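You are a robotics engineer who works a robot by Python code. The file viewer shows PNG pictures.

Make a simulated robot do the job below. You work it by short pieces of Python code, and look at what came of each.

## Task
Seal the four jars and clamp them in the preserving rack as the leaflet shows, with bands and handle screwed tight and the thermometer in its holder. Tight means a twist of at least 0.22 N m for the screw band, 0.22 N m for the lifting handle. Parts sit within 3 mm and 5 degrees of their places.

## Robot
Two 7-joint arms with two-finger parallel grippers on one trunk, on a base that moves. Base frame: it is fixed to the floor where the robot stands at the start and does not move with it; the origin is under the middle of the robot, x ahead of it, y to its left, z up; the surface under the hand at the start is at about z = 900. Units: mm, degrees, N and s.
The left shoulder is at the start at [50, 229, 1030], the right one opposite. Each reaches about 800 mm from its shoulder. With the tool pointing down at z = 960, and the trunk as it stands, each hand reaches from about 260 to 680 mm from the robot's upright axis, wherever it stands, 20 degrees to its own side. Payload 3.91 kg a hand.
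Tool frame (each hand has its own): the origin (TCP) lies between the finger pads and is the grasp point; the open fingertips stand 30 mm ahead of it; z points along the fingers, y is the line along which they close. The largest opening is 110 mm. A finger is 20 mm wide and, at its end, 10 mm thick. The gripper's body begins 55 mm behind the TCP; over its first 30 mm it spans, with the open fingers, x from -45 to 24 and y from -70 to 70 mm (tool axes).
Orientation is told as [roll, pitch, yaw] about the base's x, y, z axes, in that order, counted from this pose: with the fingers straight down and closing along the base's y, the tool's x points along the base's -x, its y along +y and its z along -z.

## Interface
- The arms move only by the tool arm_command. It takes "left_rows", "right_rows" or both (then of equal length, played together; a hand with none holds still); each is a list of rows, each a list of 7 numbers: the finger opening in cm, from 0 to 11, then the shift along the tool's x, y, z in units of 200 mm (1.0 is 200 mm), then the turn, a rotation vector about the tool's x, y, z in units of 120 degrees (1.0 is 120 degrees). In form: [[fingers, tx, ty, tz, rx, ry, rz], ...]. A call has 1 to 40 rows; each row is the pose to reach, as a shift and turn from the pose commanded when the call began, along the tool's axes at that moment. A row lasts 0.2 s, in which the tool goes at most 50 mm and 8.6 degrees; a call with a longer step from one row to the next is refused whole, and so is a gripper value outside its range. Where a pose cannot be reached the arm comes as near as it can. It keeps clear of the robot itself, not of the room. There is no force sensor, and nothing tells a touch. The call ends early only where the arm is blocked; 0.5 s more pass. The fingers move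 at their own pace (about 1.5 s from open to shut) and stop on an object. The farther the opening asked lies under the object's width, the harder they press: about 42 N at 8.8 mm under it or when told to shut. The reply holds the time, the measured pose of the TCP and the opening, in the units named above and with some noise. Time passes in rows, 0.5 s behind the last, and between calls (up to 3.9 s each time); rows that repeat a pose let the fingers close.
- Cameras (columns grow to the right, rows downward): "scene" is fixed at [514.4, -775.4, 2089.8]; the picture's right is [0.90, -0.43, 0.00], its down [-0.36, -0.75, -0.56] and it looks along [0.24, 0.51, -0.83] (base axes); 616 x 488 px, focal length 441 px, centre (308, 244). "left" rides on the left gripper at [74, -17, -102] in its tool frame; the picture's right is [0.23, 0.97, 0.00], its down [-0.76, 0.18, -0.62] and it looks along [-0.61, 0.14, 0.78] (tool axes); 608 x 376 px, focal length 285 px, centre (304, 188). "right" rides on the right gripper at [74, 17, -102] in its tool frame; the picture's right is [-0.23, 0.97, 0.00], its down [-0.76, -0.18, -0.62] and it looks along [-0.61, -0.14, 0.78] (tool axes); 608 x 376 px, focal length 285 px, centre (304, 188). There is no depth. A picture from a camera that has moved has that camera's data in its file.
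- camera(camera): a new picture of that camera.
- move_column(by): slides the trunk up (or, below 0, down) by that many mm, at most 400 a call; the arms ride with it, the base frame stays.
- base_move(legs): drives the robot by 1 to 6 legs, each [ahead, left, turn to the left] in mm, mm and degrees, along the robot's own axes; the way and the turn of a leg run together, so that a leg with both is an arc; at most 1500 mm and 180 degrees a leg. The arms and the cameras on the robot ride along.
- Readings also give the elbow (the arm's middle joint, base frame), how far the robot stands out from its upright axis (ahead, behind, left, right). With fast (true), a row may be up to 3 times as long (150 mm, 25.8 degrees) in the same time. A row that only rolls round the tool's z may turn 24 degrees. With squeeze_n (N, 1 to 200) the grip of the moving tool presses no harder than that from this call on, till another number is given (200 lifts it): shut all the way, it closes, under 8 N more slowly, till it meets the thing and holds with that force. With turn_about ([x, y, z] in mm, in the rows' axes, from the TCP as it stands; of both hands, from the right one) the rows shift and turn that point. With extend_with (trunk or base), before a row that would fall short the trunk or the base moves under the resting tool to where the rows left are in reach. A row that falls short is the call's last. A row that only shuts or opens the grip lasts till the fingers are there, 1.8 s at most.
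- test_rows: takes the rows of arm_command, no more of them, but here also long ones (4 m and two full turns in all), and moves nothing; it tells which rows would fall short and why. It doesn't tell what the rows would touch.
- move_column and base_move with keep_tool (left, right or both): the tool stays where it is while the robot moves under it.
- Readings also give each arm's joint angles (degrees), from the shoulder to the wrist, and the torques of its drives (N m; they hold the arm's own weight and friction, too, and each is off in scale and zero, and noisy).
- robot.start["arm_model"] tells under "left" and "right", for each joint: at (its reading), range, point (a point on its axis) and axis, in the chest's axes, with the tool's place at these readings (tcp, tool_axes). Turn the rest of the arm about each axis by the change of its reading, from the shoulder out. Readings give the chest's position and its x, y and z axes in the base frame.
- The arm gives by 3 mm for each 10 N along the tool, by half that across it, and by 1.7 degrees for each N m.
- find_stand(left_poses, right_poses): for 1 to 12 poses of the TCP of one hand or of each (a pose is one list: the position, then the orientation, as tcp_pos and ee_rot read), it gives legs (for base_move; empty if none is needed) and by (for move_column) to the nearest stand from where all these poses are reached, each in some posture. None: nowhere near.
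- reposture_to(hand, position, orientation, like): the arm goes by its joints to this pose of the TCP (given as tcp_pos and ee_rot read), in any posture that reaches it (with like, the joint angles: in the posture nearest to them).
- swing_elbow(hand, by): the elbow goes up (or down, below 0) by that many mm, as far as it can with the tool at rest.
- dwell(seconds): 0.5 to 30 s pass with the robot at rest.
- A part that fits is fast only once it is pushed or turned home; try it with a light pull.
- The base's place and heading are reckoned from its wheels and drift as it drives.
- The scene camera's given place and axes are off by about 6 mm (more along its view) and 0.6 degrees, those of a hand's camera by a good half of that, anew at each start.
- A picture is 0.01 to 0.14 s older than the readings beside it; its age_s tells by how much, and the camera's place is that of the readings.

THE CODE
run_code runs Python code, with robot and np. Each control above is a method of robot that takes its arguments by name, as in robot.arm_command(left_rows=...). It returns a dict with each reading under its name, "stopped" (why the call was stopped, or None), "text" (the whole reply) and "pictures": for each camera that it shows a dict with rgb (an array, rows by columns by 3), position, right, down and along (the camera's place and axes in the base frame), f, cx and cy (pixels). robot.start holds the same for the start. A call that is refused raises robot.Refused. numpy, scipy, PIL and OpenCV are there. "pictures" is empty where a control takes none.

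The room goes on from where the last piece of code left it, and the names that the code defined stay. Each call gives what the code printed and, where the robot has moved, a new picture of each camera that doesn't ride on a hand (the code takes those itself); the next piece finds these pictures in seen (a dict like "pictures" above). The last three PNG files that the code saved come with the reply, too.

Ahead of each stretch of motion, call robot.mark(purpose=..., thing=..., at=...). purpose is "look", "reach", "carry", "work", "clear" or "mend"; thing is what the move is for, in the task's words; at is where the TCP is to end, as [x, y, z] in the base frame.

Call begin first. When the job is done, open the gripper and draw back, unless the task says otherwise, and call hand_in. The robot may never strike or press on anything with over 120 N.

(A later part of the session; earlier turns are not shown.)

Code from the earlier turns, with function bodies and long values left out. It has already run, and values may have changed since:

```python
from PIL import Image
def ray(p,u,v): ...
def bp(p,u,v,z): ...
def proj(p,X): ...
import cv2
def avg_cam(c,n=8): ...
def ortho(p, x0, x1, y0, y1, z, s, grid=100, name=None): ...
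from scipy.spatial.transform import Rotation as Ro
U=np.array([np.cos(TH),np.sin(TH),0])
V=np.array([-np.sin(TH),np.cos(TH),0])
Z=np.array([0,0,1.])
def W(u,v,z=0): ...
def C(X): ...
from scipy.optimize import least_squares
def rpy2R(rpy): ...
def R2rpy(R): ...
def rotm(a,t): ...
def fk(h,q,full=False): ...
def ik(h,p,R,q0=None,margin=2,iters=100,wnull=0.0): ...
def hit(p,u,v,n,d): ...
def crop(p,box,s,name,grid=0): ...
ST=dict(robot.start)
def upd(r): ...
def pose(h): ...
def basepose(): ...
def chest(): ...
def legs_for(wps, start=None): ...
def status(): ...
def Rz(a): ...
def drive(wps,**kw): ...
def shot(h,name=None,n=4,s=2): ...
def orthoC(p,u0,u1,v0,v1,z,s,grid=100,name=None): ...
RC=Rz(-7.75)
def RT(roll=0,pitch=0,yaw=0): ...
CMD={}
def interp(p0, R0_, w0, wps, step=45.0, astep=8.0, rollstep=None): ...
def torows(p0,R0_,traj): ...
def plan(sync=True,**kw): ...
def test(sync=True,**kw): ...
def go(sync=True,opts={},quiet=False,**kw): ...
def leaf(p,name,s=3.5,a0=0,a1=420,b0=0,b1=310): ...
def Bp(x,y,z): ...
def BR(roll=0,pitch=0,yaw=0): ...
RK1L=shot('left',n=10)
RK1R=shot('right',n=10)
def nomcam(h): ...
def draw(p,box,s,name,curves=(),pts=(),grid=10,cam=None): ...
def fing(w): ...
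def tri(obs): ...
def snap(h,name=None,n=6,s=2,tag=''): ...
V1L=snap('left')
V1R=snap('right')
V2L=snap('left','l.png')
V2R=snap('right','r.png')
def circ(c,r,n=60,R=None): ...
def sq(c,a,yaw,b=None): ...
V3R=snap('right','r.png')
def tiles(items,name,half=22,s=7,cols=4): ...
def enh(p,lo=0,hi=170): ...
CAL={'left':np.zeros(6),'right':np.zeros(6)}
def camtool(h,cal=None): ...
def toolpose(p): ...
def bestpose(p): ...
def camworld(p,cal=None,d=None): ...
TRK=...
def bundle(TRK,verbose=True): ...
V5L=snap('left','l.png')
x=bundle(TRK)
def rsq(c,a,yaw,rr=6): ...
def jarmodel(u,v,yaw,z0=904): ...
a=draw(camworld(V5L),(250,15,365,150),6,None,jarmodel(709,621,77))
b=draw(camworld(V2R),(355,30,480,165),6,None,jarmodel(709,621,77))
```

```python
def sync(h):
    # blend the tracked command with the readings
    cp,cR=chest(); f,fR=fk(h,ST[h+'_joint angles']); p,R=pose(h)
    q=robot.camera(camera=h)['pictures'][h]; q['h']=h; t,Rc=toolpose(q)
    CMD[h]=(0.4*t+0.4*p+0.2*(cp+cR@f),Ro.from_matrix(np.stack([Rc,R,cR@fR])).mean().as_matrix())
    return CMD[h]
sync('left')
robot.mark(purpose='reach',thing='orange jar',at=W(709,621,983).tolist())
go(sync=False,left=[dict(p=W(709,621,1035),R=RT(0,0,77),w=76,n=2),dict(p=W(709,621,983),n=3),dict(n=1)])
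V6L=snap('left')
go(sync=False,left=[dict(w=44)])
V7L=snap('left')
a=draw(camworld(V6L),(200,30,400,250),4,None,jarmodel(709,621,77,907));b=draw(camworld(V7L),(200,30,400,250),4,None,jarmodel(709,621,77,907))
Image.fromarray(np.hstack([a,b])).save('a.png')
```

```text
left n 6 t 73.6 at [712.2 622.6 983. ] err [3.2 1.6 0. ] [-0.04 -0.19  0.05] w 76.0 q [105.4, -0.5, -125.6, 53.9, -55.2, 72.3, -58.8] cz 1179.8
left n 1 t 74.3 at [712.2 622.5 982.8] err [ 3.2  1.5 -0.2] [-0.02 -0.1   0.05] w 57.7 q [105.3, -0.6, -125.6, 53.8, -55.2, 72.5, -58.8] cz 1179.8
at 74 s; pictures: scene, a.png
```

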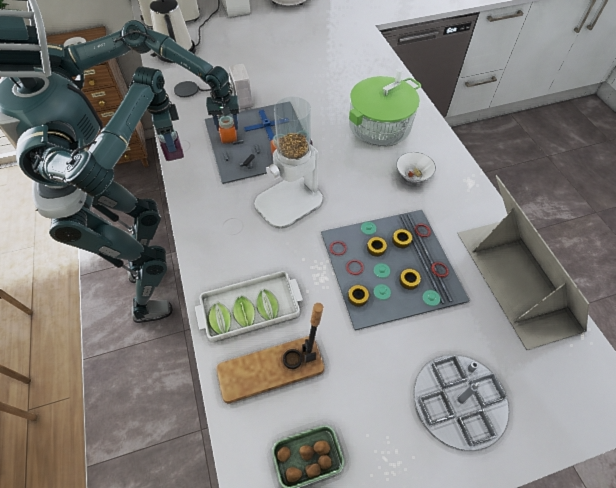

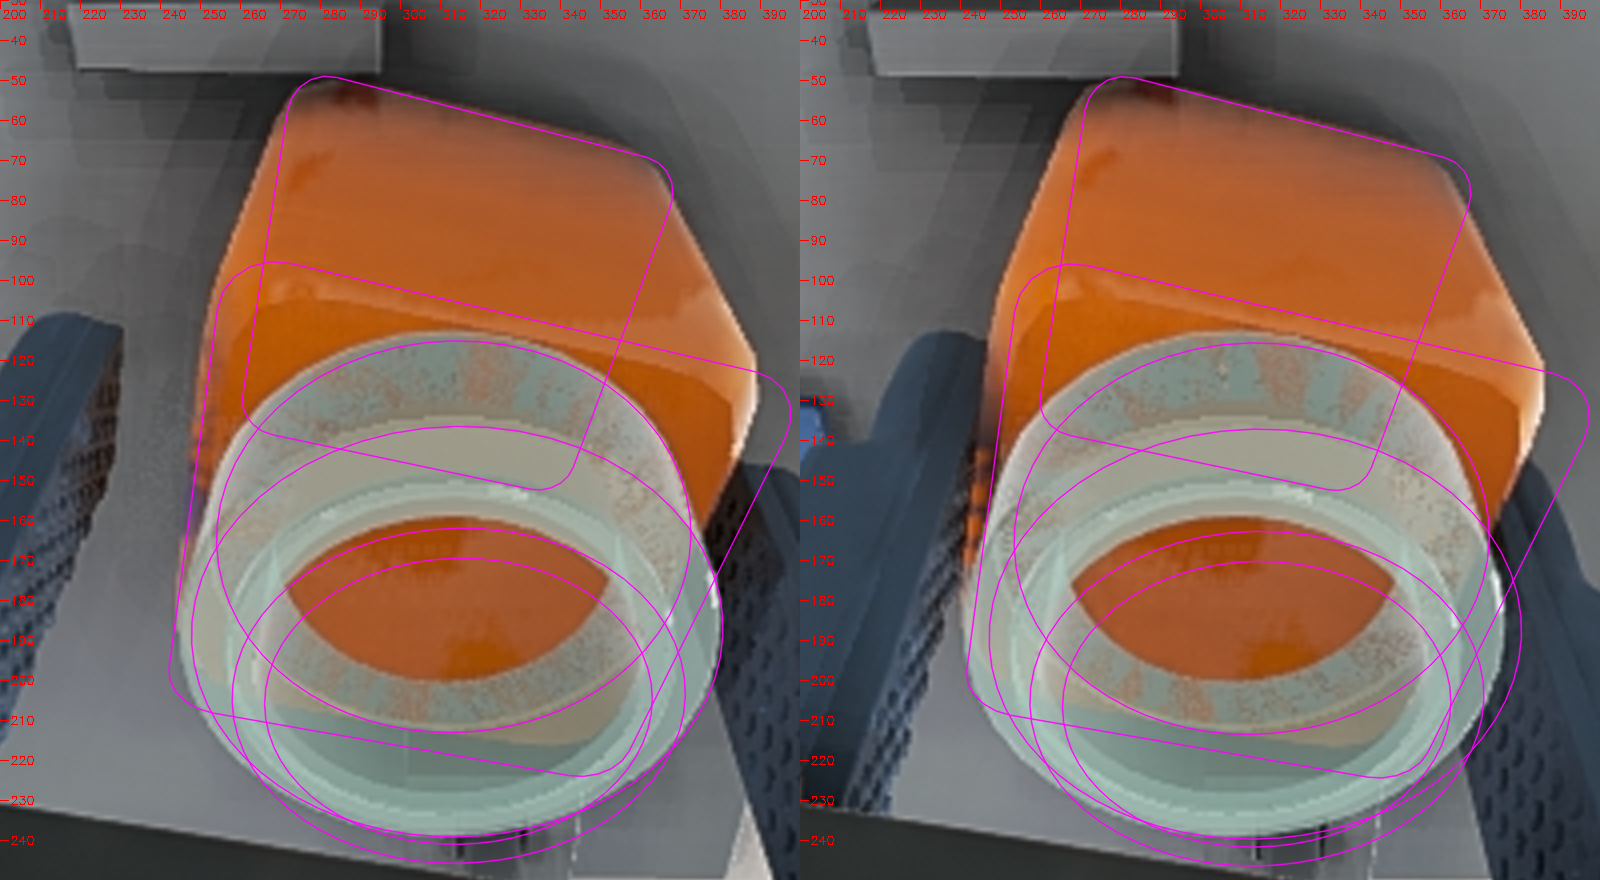

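```python
robot.mark(purpose='carry',thing='orange jar and purple jar',at=W(1162,-531,1060).tolist())
go(sync=False,left=[dict(p=W(709,621,1000),n=1),dict(p=W(705,618,1080),n=2),dict(p=W(640,650,1170),n=3),dict(p=Bp(380,200,1190),R=BR(0,0,90),n=5)])
V8L=snap('left')
drive([(70,-760,0),(440,-1130,60),(1075,-1065,90)])
K1L=snap('left','l.png');K1R=snap('right','r.png')
```

```text
left n 11 t 77.7 at [ 517.8  809.  1187.7] err [ 1.6  5.8 -2.3] [-0.2 -0.3 -0.4] w 57.7 q [147.1, 45.2, -122.5, 109.7, -51.2, 89.5, -37.3] cz 1178.6
legs [[-64.0, -1364.3, 0.15], [141.8, -529.3, 60.0], [229.8, -603.4, 30.0]]
t 100.2 base uvh [ 1068.1 -1096.9] 88.75 chest z 1179.0 out [435.0, 295.0, 508.0, 533.0]
  left [ 871.8 -712.  1189. ] [ -0.3   0.3 178.6] w 57.7 q [147.0, 45.1, -122.5, 109.7, -51.2, 89.5, -37.3]
  right [1308.4 -720.5 1189.1] [ 0.1  0.  88.8] w 57.7 q [135.3, 52.8, -107.4, 109.8, -58.4, 99.3, -124.6]
at 100 s; pictures: scene, l.png, r.png
```

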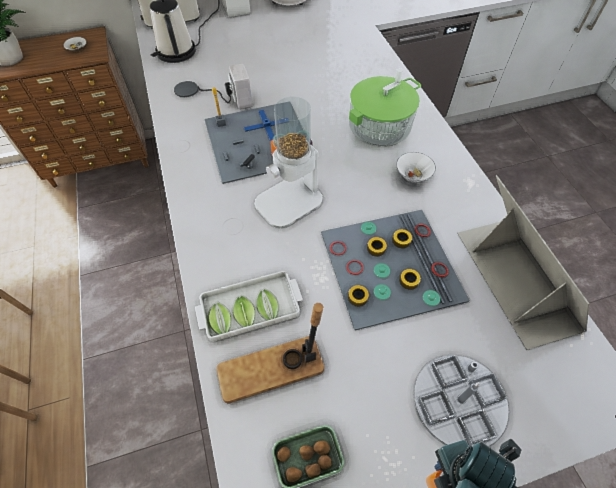

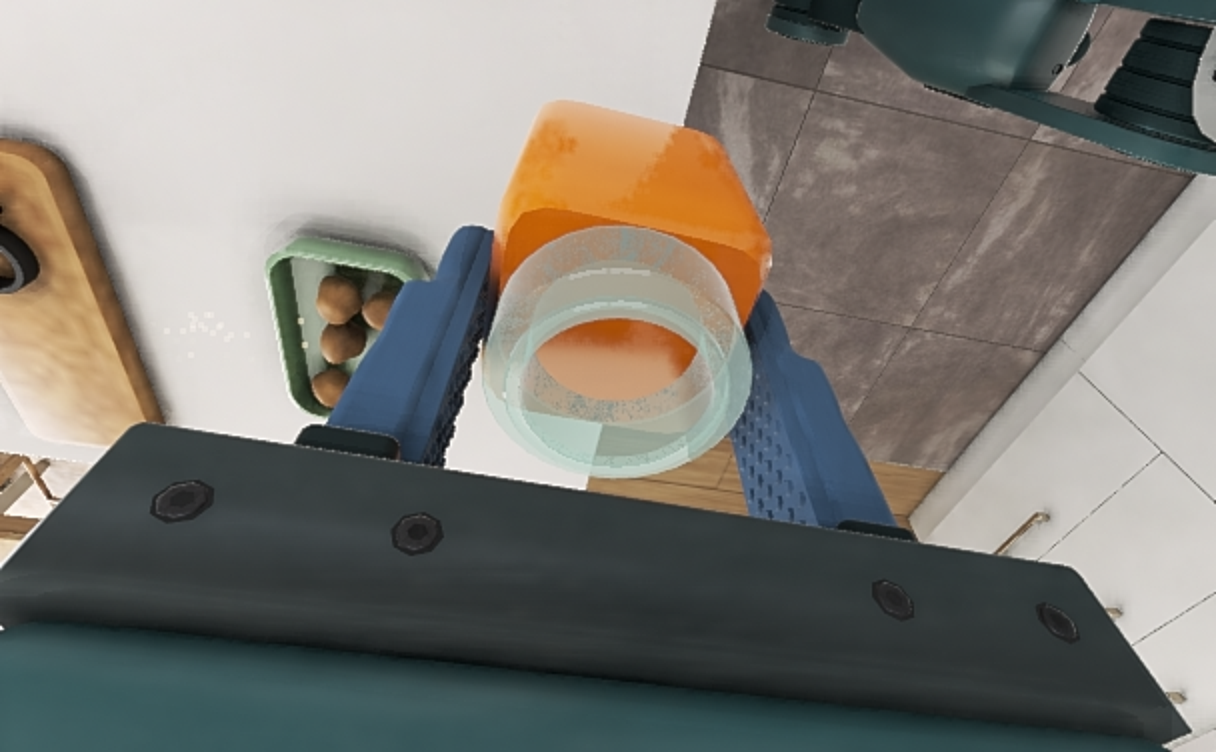

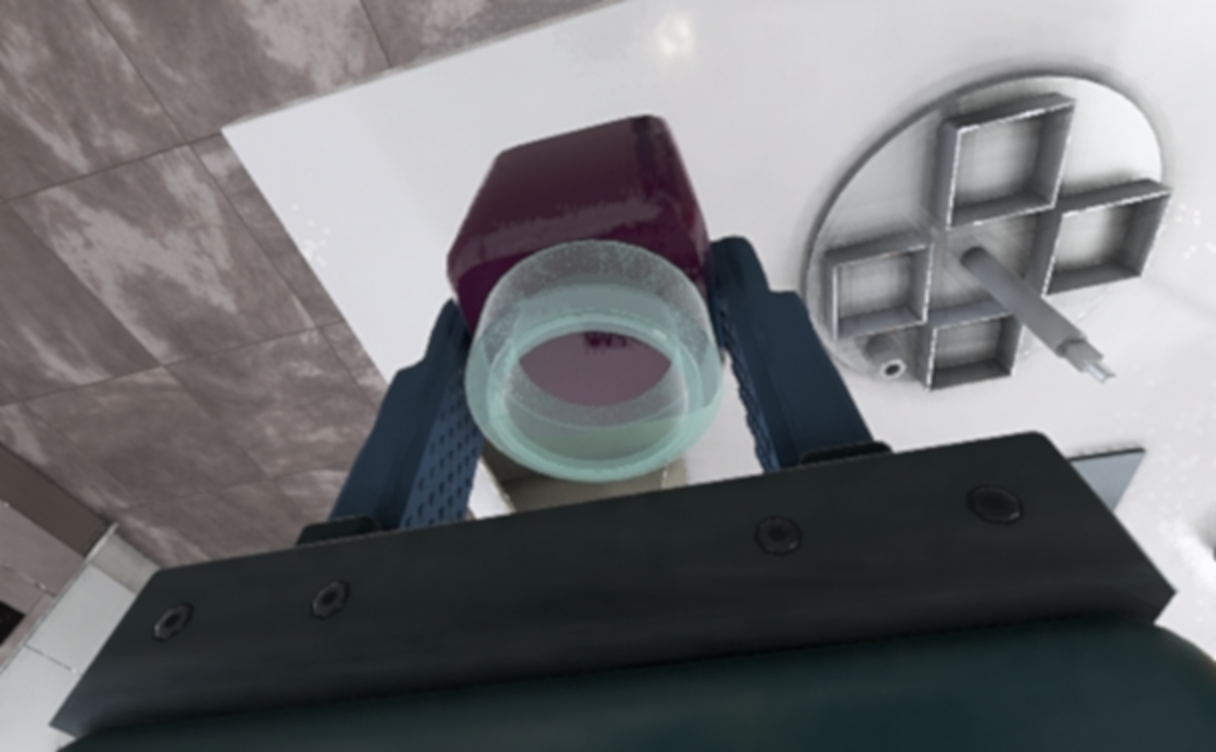

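```python
from scipy.ndimage import map_coordinates, gaussian_filter
def gray(p,sig=0.6,wts=(1/3,1/3,1/3)): return gaussian_filter(p['rgb'].astype(float)@np.array(wts),sig)
def samp(G,q): return map_coordinates(G,[q[...,1]-0.5,q[...,0]-0.5],order=1,mode='nearest')
def seg(a,b,n=10,m=0.1): t=np.linspace(m,1-m,n)[:,None]; return np.asarray(a)*(1-t)+np.asarray(b)*t
def tang(q):
    t=np.gradient(q,axis=0); t/=np.linalg.norm(t,axis=1)[:,None]+1e-9; return np.stack([-t[:,1],t[:,0]],1)
def find(G,q,nr,rng,kind):
    s=np.arange(-rng-1.5,rng+1.51,0.25); P=samp(G,q[:,None,:]+nr[:,None,:]*s[None,:,None])
    if kind=='ridge': Rr=P[:,6:-6]-0.5*(P[:,:-12]+P[:,12:]); 
    elif kind=='valley': Rr=-(P[:,6:-6]-0.5*(P[:,:-12]+P[:,12:]))
    else:
        Rr=P[:,9:-3]-P[:,3:-9]
        Rr=np.abs(Rr) if kind=='edge' else (Rr if kind=='up' else -Rr)
    ss=s[6:-6]; i=Rr.argmax(1); ok=(i>0)&(i<len(ss)-1); j=np.clip(i,1,len(ss)-2); k=np.arange(len(i))
    den=Rr[k,j-1]-2*Rr[k,j]+Rr[k,j+1]; d=np.where(den<-1e-9,0.5*(Rr[k,j-1]-Rr[k,j+1])/np.where(den<-1e-9,den,-1),0)
    return ss[j]+0.25*d,Rr[k,j]*ok
def inmask(mask,q):
    ok=(q[:,0]>2)&(q[:,0]<606)&(q[:,1]>2)&(q[:,1]<374)
    if mask is not None: ok&=~mask[np.clip(q[:,1].astype(int),0,375),np.clip(q[:,0].astype(int),0,607)]
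    return ok
def fit(model,x0,views,rngs=(6,4,2.5,1.5),thr=6,prior=None,verbose=True):
    # views: list of (cam,G,mask); model(x,i)->list of (pts,kind)
    x=np.array(x0,float)
    for rng in rngs:
        obs=[]
        for i,(cam,G,mask) in enumerate(views):
            for j,(P,kind) in enumerate(model(x,i)):
                q=proj(cam,P); nr=tang(q); Gj=G[j] if isinstance(G,list) else G
                d,w=find(Gj,q,nr,rng,kind); ok=(w>thr)&inmask(mask,q)
                obs.append((i,j,ok,q+nr*d[:,None],nr))
        def res(x):
            ms=[model(x,i) for i in range(len(views))]
            r=[(((proj(views[i][0],ms[i][j][0])-t)*nr).sum(1))[ok] for i,j,ok,t,nr in obs]
            r=np.concatenate(r)/0.5
            return r if prior is None else np.r_[r,(x-np.array(x0))/np.array(prior)]
        s=least_squares(res,x,loss='cauchy',f_scale=max(1,rng/2)); x=s.x
    n=sum(o[2].sum() for o in obs); e=np.abs(s.fun[:n])*0.5
    if verbose: print('fit',x.round(2),'n',n,'of',sum(len(o[2]) for o in obs),'med',np.median(e).round(2),'inl',(e<0.8).mean().round(2))
    return x
def gmask(h,w,extra=(),dil=3):
    c=camtool(h); m=np.zeros((376,608),np.uint8)
    def hull(P): 
        q=proj(c,np.array(P,float)); cv2.fillConvexPoly(m,cv2.convexHull(np.round(q).astype(np.int32)),1)
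    for s in(1,-1):
        hull([[x,s*(w/2+y),z] for x in(-10,10) for y in(0,10) for z in(30,-50)])
        hull([[x,s*(w/2+y),z] for x in(-10,10) for y in(0,18) for z in(8,-50)])
    for P in extra: hull(P)
    b=np.array([[0,262],[68,208],[545,280],[608,360],[608,376],[0,376]]) if h=='left' else np.array([[608,300],[524,211],[76,281],[20,362],[0,376],[608,376]])
    cv2.fillPoly(m,[b.astype(np.int32)],1)
    return cv2.dilate(m,np.ones((2*dil+1,2*dil+1),np.uint8))>0
JARBOX=[[x,y,z] for x in(-31,33) for y in(-30,30) for z in(5,77)]+[[27*np.cos(t),27*np.sin(t),z] for t in np.linspace(0,6.28,12) for z in(-16,5)]
POCK={'+u':0,'+v':90,'-u':180,'-v':270}
def pocket(x,k): return W(x[0],x[1],0)+RC@Rz(x[2]+POCK[k])@np.array([x[3],0,0])
def rackmodel(x,i=0,ks=tuple(POCK)):
    out=[]
    for k in ks:
        S=sq(pocket(x,k)+Z*x[5],x[4],x[2])
        out+=[(seg(S[j],S[j+1],12),'ridge') for j in range(4)]
    return out
cL=camworld({**RK1L,'h':'left','tcp':W(1051.2,-713.1,1208.7),'R':RT(-.3,-.2,89.8),'q':[141.0,47.5,-108.4,112.2,-51.7,96.5,-118.8],'chest':(W(1245,-1062.3,1180.6),RC@Rz(90.15))})
cR=camworld({**RK1R,'h':'right','tcp':W(1431.2,-711.8,1209.6),'R':RT(0,.1,90),'q':[138.0,47.6,-104.5,112.0,-52.6,98.6,-116.7],'chest':(W(1245,-1062.3,1180.6),RC@Rz(90.15))})
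RX0=fit(rackmodel,[1088,-531,0,74,33,930],[(cL,gray(cL),gmask('left',110)),(cR,gray(cR),gmask('right',110))])
a=draw(cL,(180,60,345,220),5,None,[P for P,k in rackmodel(RX0)]);b=draw(cR,(460,20,608,180),5,None,[P for P,k in rackmodel(RX0)])
Image.fromarray(np.hstack([a,b])).save('a.png')
c=camworld(K1R)
print(C(bp(c,445,186,950)),C(bp(c,485,131,907)))
orthoC(c,960,1220,-660,-380,RX0[5],4,20,'b.png');
```

```text
fit [ 1.08776e+03 -5.32340e+02  8.00000e-02  7.41800e+01  3.26700e+01
  9.31590e+02] n 295 of 384 med 0.26 inl 0.97
[1143.2109718  -481.97710538  950.        ] [1072.53402589 -536.03247801  907.        ]
at 100 s; pictures: a.png, b.png
```

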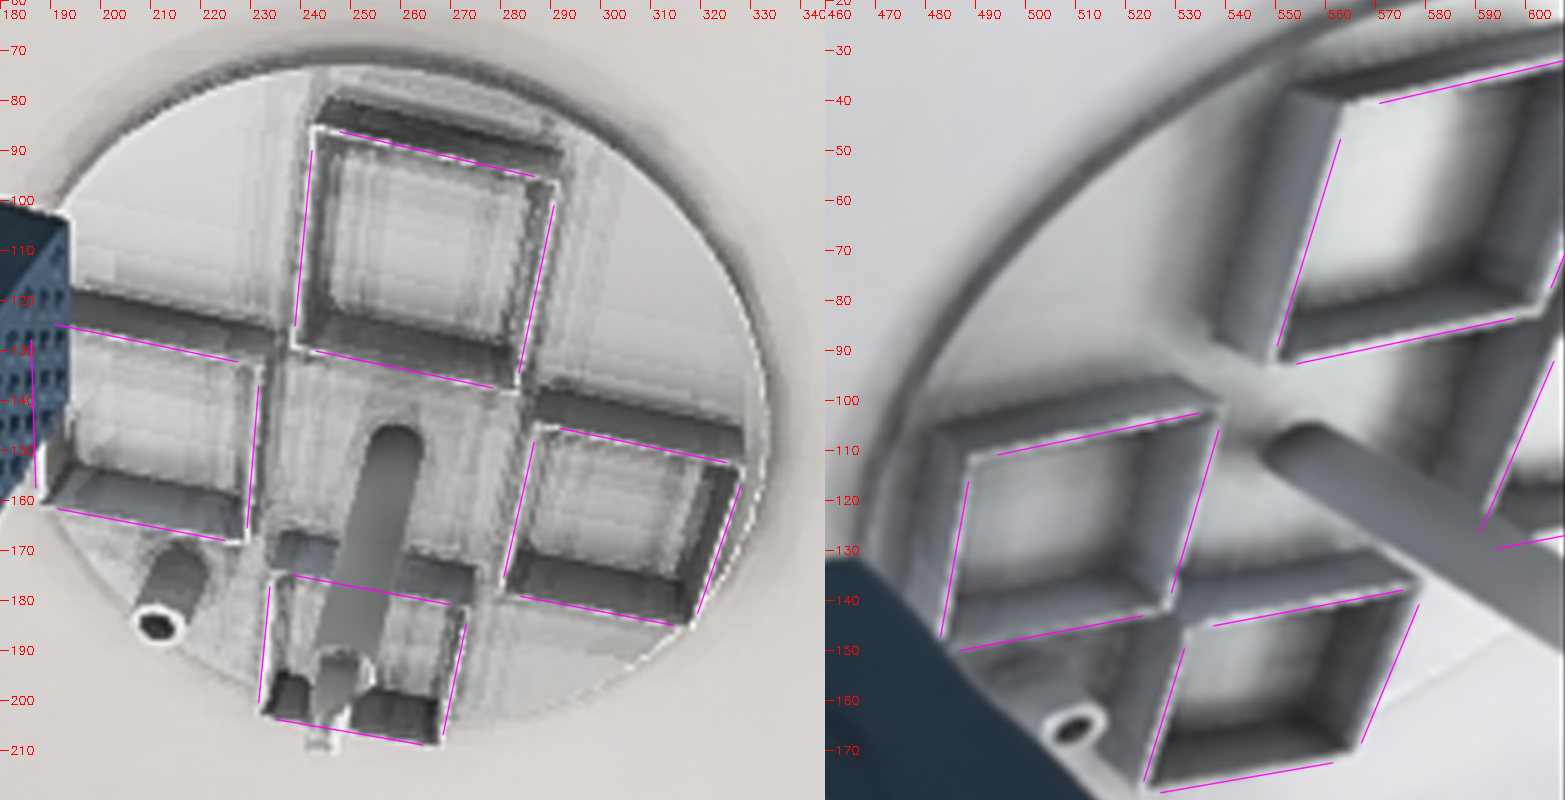

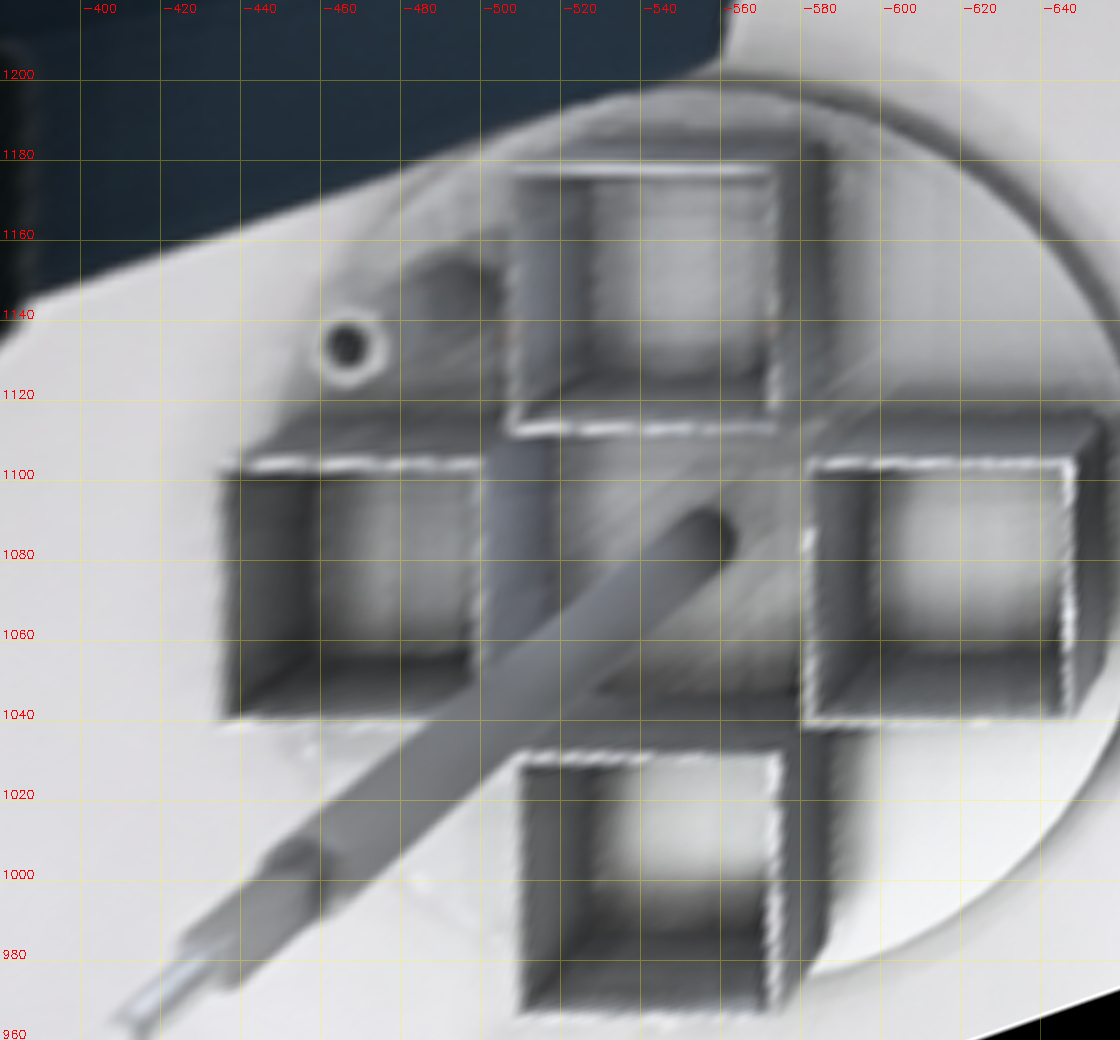

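```python
def fitrack(ps,x0,extra=JARBOX,prior=(20,20,3,0.01,0.01,2),ks=tuple(POCK),rngs=(6,4,2.5,1.5)):
    vs=[]
    for p in ps:
        c=camworld(p); vs.append((c,gray(c),gmask(p['h'],p['w'],[extra] if extra is not None else [])))
    return fit(lambda x,i:rackmodel(x,i,ks),x0,vs,prior=prior,rngs=rngs)
RX=fitrack([K1R],[1072,-540,0,74.2,32.7,931.6],prior=(20,20,3,0.01,0.01,10))
robot.mark(purpose='carry',thing='purple jar',at=(pocket(RX,'+v')+Z*984).tolist())
drive([(1070,-1047,90)])
sync('right')
T=pocket(RX,'+v')
go(sync=False,right=[dict(p=T+U*70-V*40+Z*1150,R=RT(0,0,90+RX[2]),n=6),dict(p=T+U*10+Z*1110,n=2),dict(p=T+Z*1030,n=3)])
K2R=snap('right','r.png')
RX=fitrack([K2R],RX,prior=(20,20,3,0.01,0.01,10),rngs=(10,6,4,2.5,1.5))
draw(camworld(K2R),(0,0,608,300),2.5,'a.png',[P for P,k in rackmodel(RX)]);
```

```text
fit [ 1.07065e+03 -5.39400e+02  9.00000e-02  7.42000e+01  3.27000e+01
  9.29860e+02] n 179 of 192 med 0.19 inl 0.98
legs [[49.9, -1.4, 1.25]]
t 101.4 base uvh [ 1071.  -1047.5] 89.95 chest z 1178.7 out [435.0, 295.0, 508.0, 532.0]
  left [ 866.3 -666.4 1188.2] [-1.000e-01  3.000e-01  1.798e+02] w 57.7 q [147.1, 45.1, -122.5, 109.7, -51.2, 89.5, -37.3]
  right [1302.7 -667.4 1188.5] [ 0.1 -0.2 90.1] w 57.7 q [135.3, 52.8, -107.4, 109.8, -58.4, 99.2, -124.6]
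right n 11 t 104.8 at [1069.3 -464.7 1028.6] err [-1.2  0.5 -1.4] [0.2  0.1  0.06] w 57.7 q [102.5, -2.7, -110.0, 45.1, -66.5, 84.6, -135.6] cz 1177.6
fit [ 1.0715e+03 -5.3986e+02  1.0000e-01  7.4200e+01  3.2700e+01  9.3078e+02] n 38 of 192 med 0.07 inl 1.0
at 105 s; pictures: scene, r.png, a.png
```

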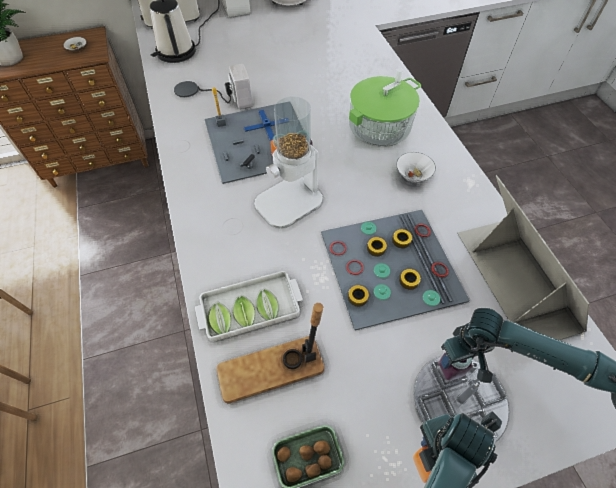

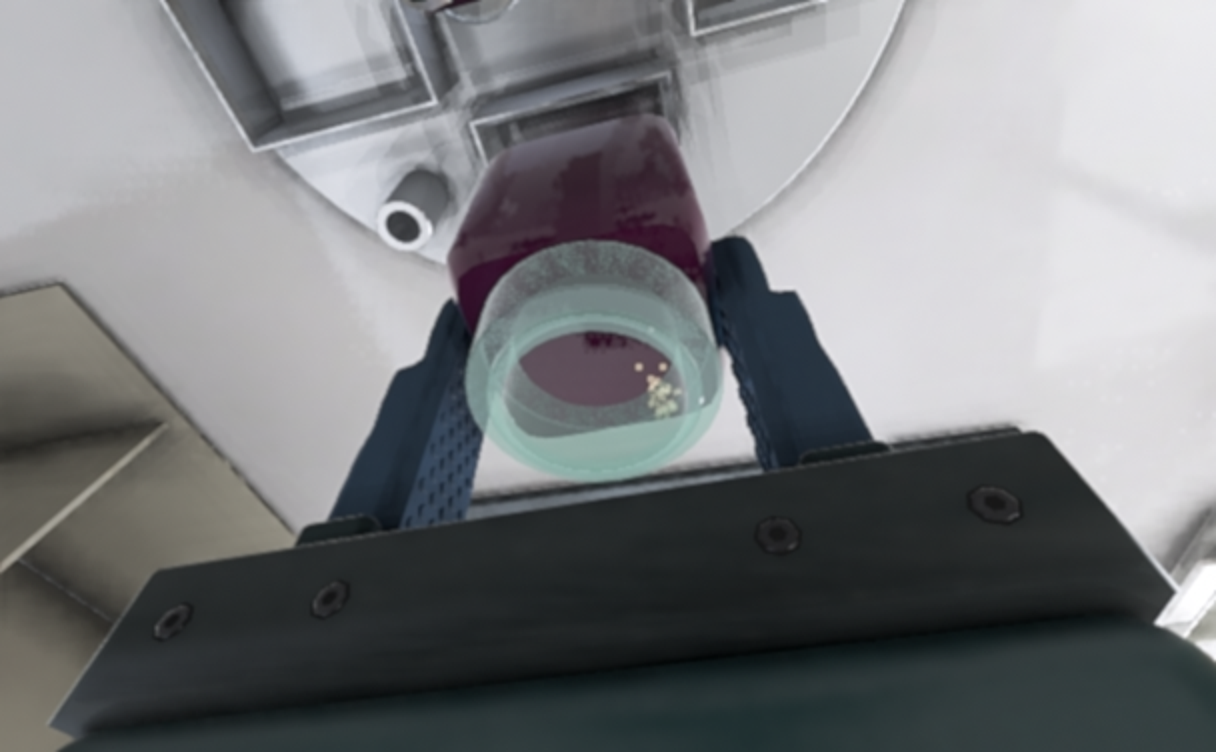

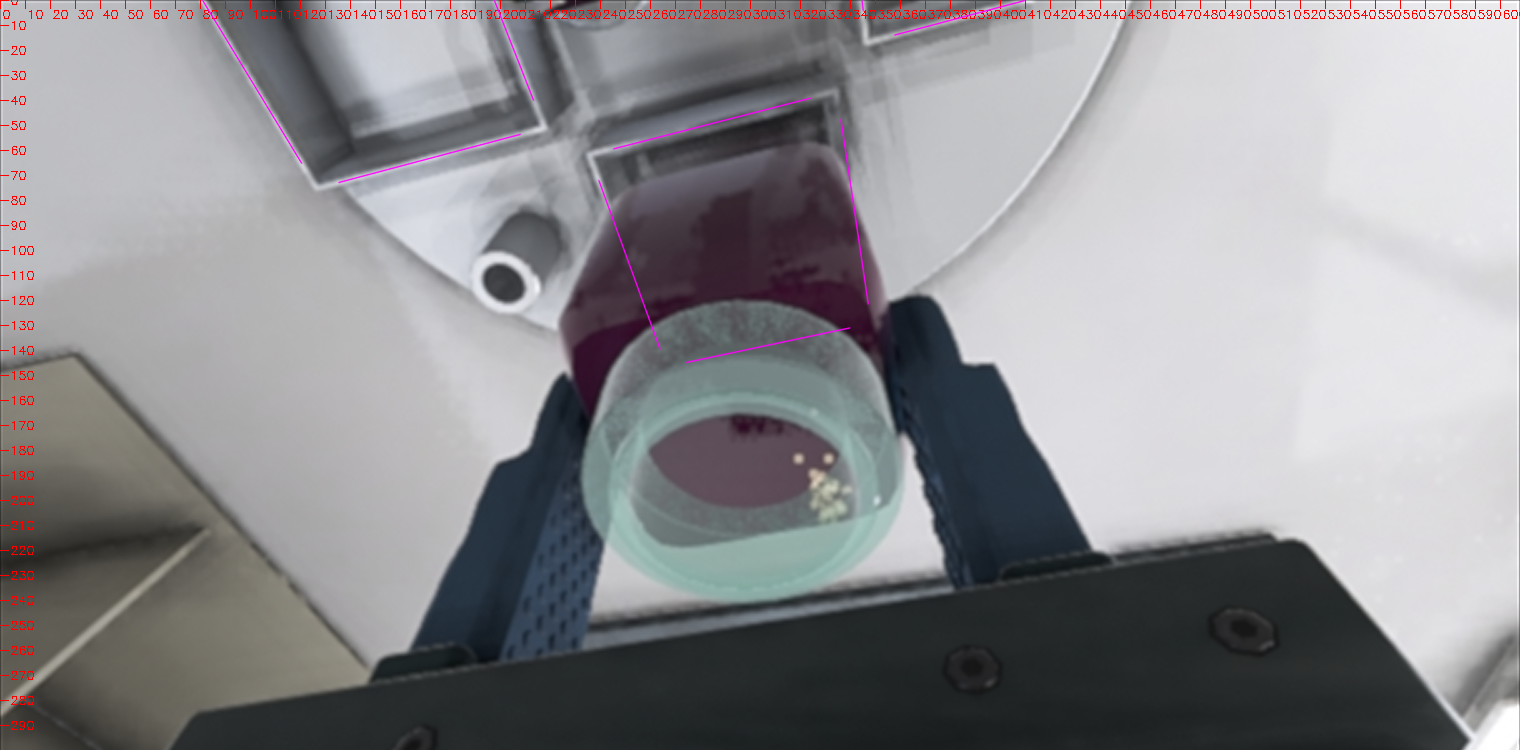

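```python
def toolcam(p):
    c=camtool(p['h']); c['rgb']=p['rgb']; return c
a=crop(K2R,(215,45,375,250),5,None,10);b=crop(K1L,(230,40,390,245),5,None,10)
Image.fromarray(np.hstack([a,b])).save('a.png')
```

```text
at 105 s; pictures: a.png
```

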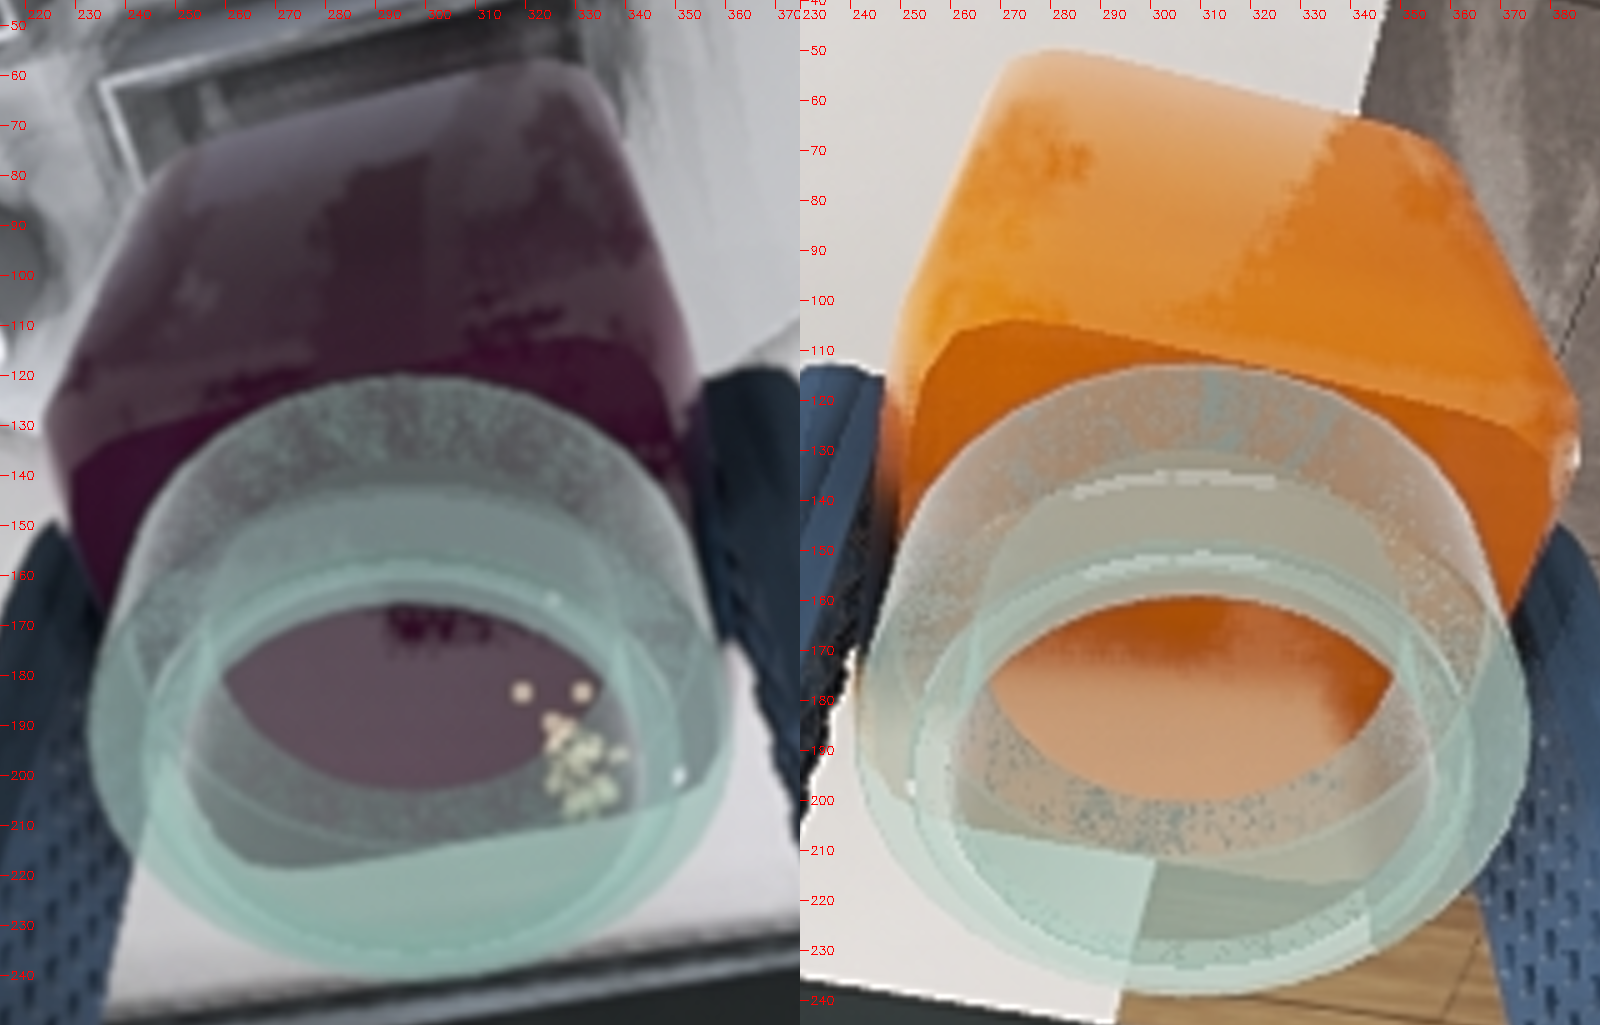

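```python
def arc(c,r,a0,a1,n=14,ex=np.array([1.,0,0]),ey=np.array([0,1.,0])):
    t=np.radians(np.linspace(a0,a1,n))[:,None]; return np.asarray(c)+r*(np.cos(t)*ex+np.sin(t)*ey)
def jarcurves(c0,ex,ez,d):
    # c0: bottom centre, ex: toward camera, ez: up ; d: r1,r2,r3,h1,h2,h3,a
    r1,r2,r3,h1,h2,h3,a=d; ey=np.cross(ez,ex)
    A=lambda r,h,a0,a1,n=14:(arc(c0+ez*h,r,a0,a1,n,ex,ey),'edge')
    return [A(r1,h1,-60,60,20),A(r3,h1,135,225),A(r3,h3,-50,50),A(r1,h2,90,130,8),A(r1,h2,-130,-90,8),A(r2,h3,160,200,8),(seg(c0+ex*a+ey*18+ez*2,c0+ex*a-ey*18+ez*2,10,0),'edge')]
def colG(p): return gray(p,0.5,(0,1,0))
vsJ=[(camworld(V2R),colG(V2R),gmask('right',84)),(camworld(V3R),colG(V3R),gmask('right',74)),(camworld(V5L),colG(V5L),gmask('left',84)),(camworld(V6L),colG(V6L),None),(toolcam(K2R),colG(K2R),None),(toolcam(K1L),colG(K1L),None)]
def jm(x,i):
    d=x[:7]
    if i<2: return jarcurves(W(x[7],x[8],907),-RC@Rz(28.5)@[1,0,0],Z,d)
    if i<4: return jarcurves(W(x[9],x[10],907),-RC@Rz(77)@[1,0,0],Z,d)
    if i==4: return jarcurves(np.array([x[11],x[12],x[13]]),np.array([1.,0,0]),-Z,d)
    return jarcurves(np.array([x[14],x[15],x[16]]),np.array([1.,0,0]),-Z,d)
x0=[26,22,19,69,86,91,29,723,531,709,621,0,0,76.5,1.5,0,76]
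np.set_printoptions(suppress=True,linewidth=150)
JX=fit(jm,x0,vsJ,rngs=(5,4,3,2,1.5),thr=5,prior=[3,3,3,5,5,5,0.3,5,5,5,5,5,5,0.7,5,5,0.7])
boxes=[(255,20,365,160),(220,40,390,250),(250,15,365,150),(220,35,400,245),(215,45,375,250),(230,40,390,245)]
ims=[cv2.resize(draw(v[0],b,4,None,[P for P,k in jm(JX,i)],grid=0),(520,640)) for i,(v,b) in enumerate(zip(vsJ,boxes))]
Image.fromarray(np.vstack([np.hstack(ims[:3]),np.hstack(ims[3:])])).save('a.png')
```

```text
fit [ 26.41  23.52  18.11  70.29  87.21  89.97  29.4  722.94 532.1  709.67 620.21   1.12  -0.37  76.45   2.12   0.27  75.72] n 458 of 492 med 0.25 inl 0.89
at 105 s; pictures: a.png
```

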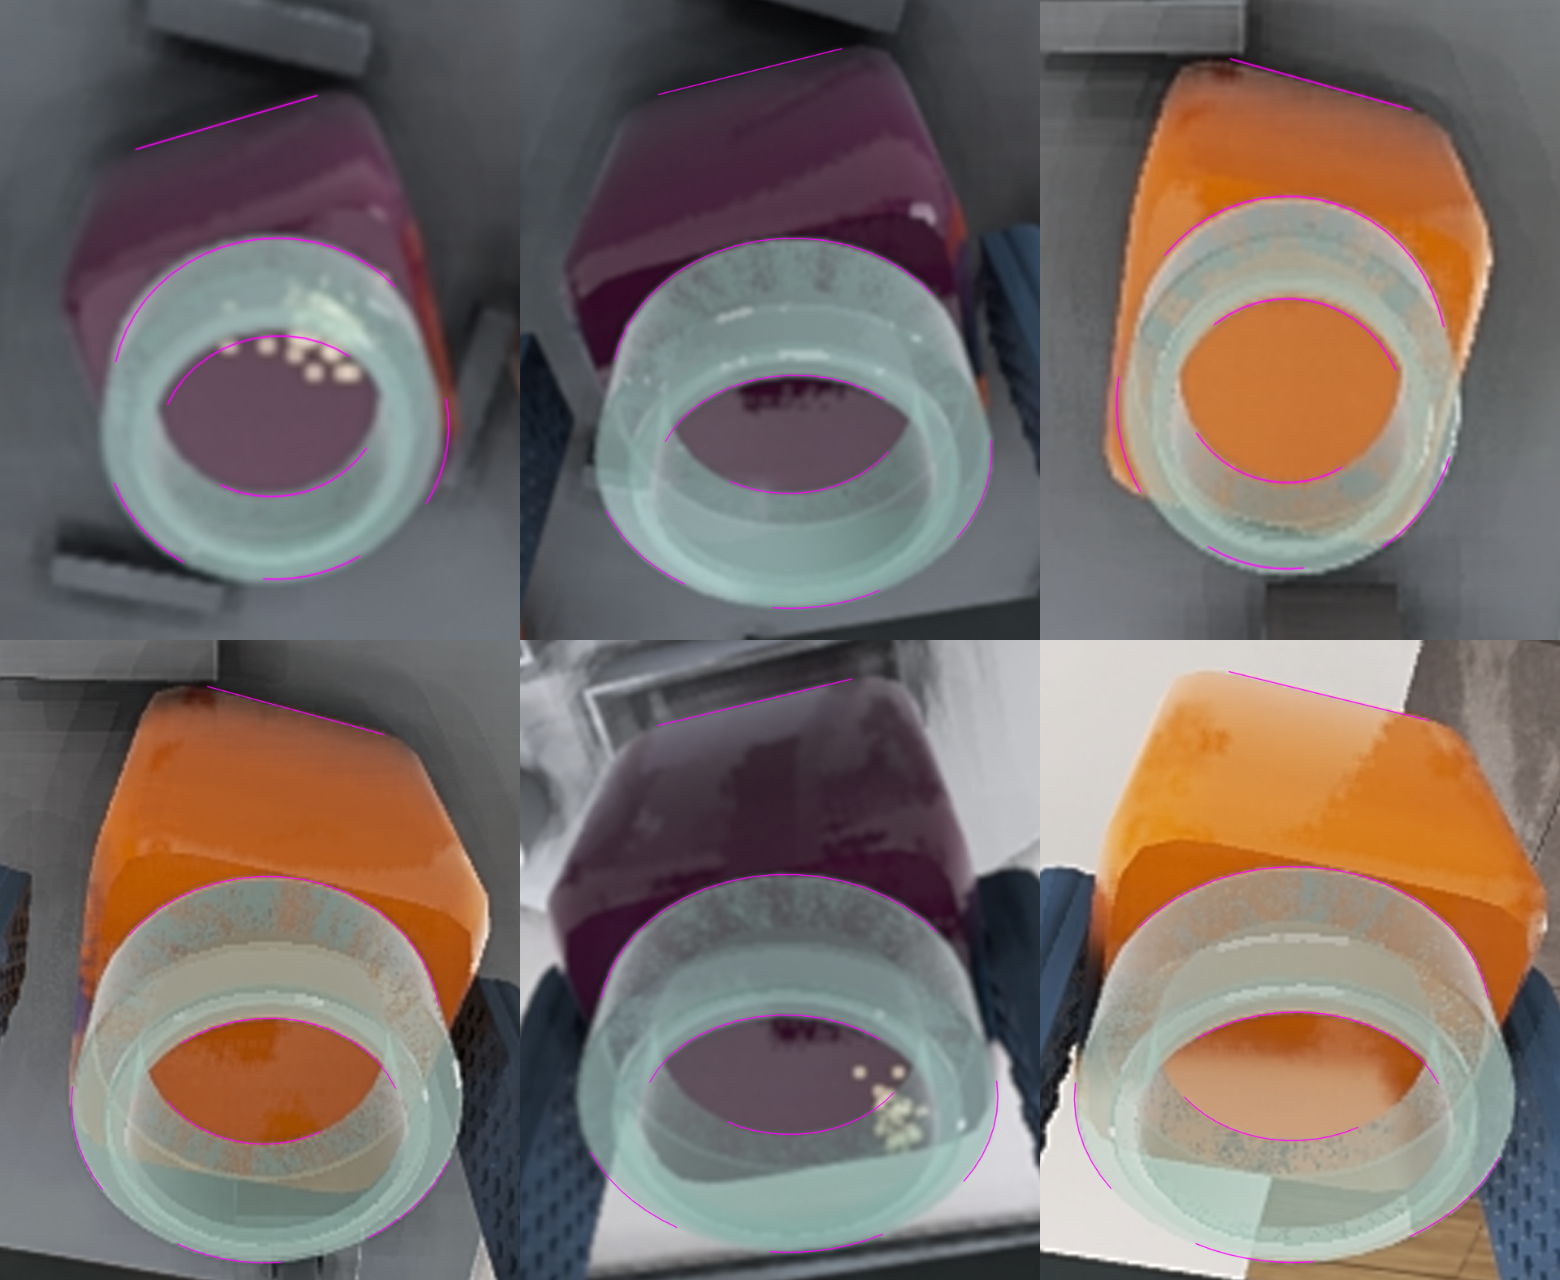

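```python
JD=JX[:7].copy()
def servo(p,held,target,Rt=None):
    # shift of the TCP (world) that brings the tool-frame point `held` onto world `target`, as seen in picture p
    T,R=bestpose(p); Rt=R if Rt is None else Rt
    return target-Rt@np.asarray(held,float)-T, Rt@R.T
JR=np.array([1.1,-0.4,76.4]); JL=np.array([2.1,0.3,75.7])
d,dR=servo(K2R,JR,pocket(RX,'+v')+Z*(RX[5]-4),RT(0,0,90+RX[2])); print(C(d),np.degrees(Ro.from_matrix(dR).as_rotvec()))
p0,R0c=CMD['right']
go(sync=False,right=[dict(p=p0+d+Z*12,R=dR@R0c,n=2),dict(p=p0+d,n=2),dict(n=1)])
K3R=snap('right')
RX=fitrack([K3R],RX,prior=(20,20,3,0.01,0.01,10))
print(C(servo(K3R,JR,pocket(RX,'+v')+Z*(RX[5]-4))[0]))
draw(camworld(K3R),(100,0,500,260),4,'a.png',[P for P,k in rackmodel(RX)]);
```

```text
[  1.58701315  -0.00607204 -25.36766853] [-0.15528457 -0.10725004 -0.06441888]
right n 5 t 106.1 at [1072.6 -464.8 1005.1] err [0.5 0.4 0.5] [ 0.14 -0.17  0.03] w 57.7 q [100.7, -2.5, -112.0, 45.9, -66.7, 82.1, -135.4] cz 1179.9
fit [1071.21 -540.26    0.04   74.2    32.7   930.15] n 33 of 192 med 0.08 inl 1.0
[-1.25677857  0.33459667 -2.61664118]
at 106 s; pictures: scene, a.png
```

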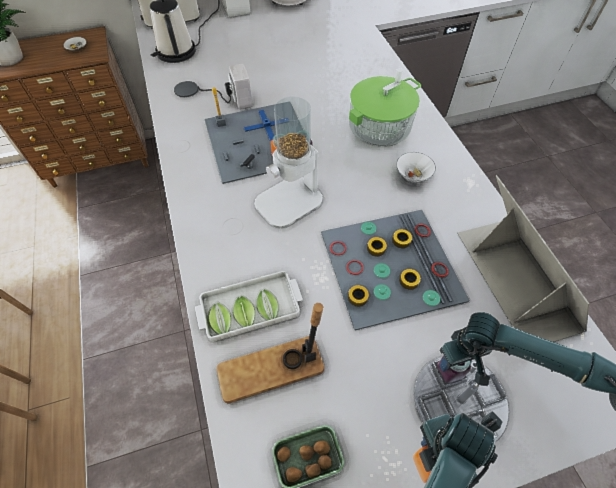

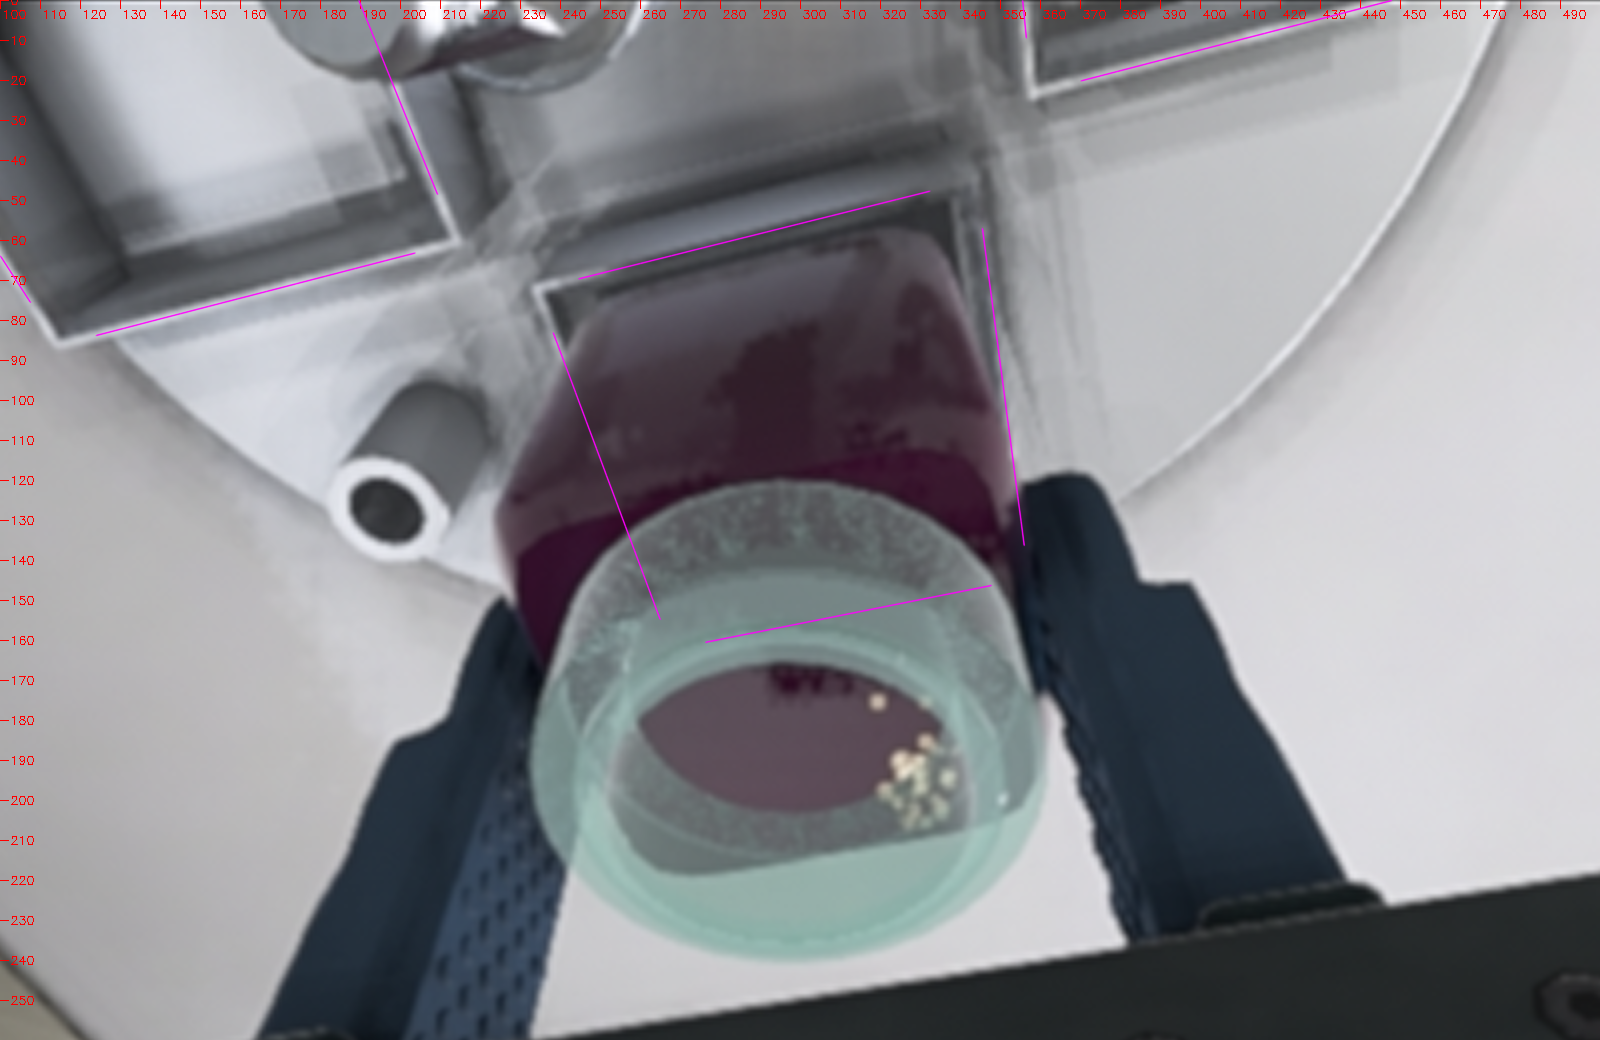

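```python
c=camworld(K3R)
for q in[(233.5,72),(338,47),(114,87),(214,61),(358,24.5)]: print(C(bp(c,*q,930)).round(1))
T,R=bestpose(K3R); print('jar',C(T+R@JR).round(1))
c2=camworld(K2R)
for q in[(235.5,61.5),(335,35.5),(126,75.5),(218,51.5),(347,17.5)]: print(C(bp(c2,*q,930)).round(1))
a=crop(K3R,(300,10,380,110),8,None,10);b=crop(K2R,(300,0,380,100),8,None,10)
Image.fromarray(np.hstack([a,b])).save('a.png')
```

```text
[1104.3 -499.   930. ]
[1041.9 -498.5  930. ]
[1178.8 -507.2  930. ]
[1113.  -507.3  930. ]
[1029.7 -507.   930. ]
jar [1072.4 -466.4  928.8]
[1104.5 -498.5  930. ]
[1038.4 -498.8  930. ]
[1179.4 -506.9  930. ]
[1113.1 -506.8  930. ]
[1029.8 -506.8  930. ]
at 106 s; pictures: a.png
```

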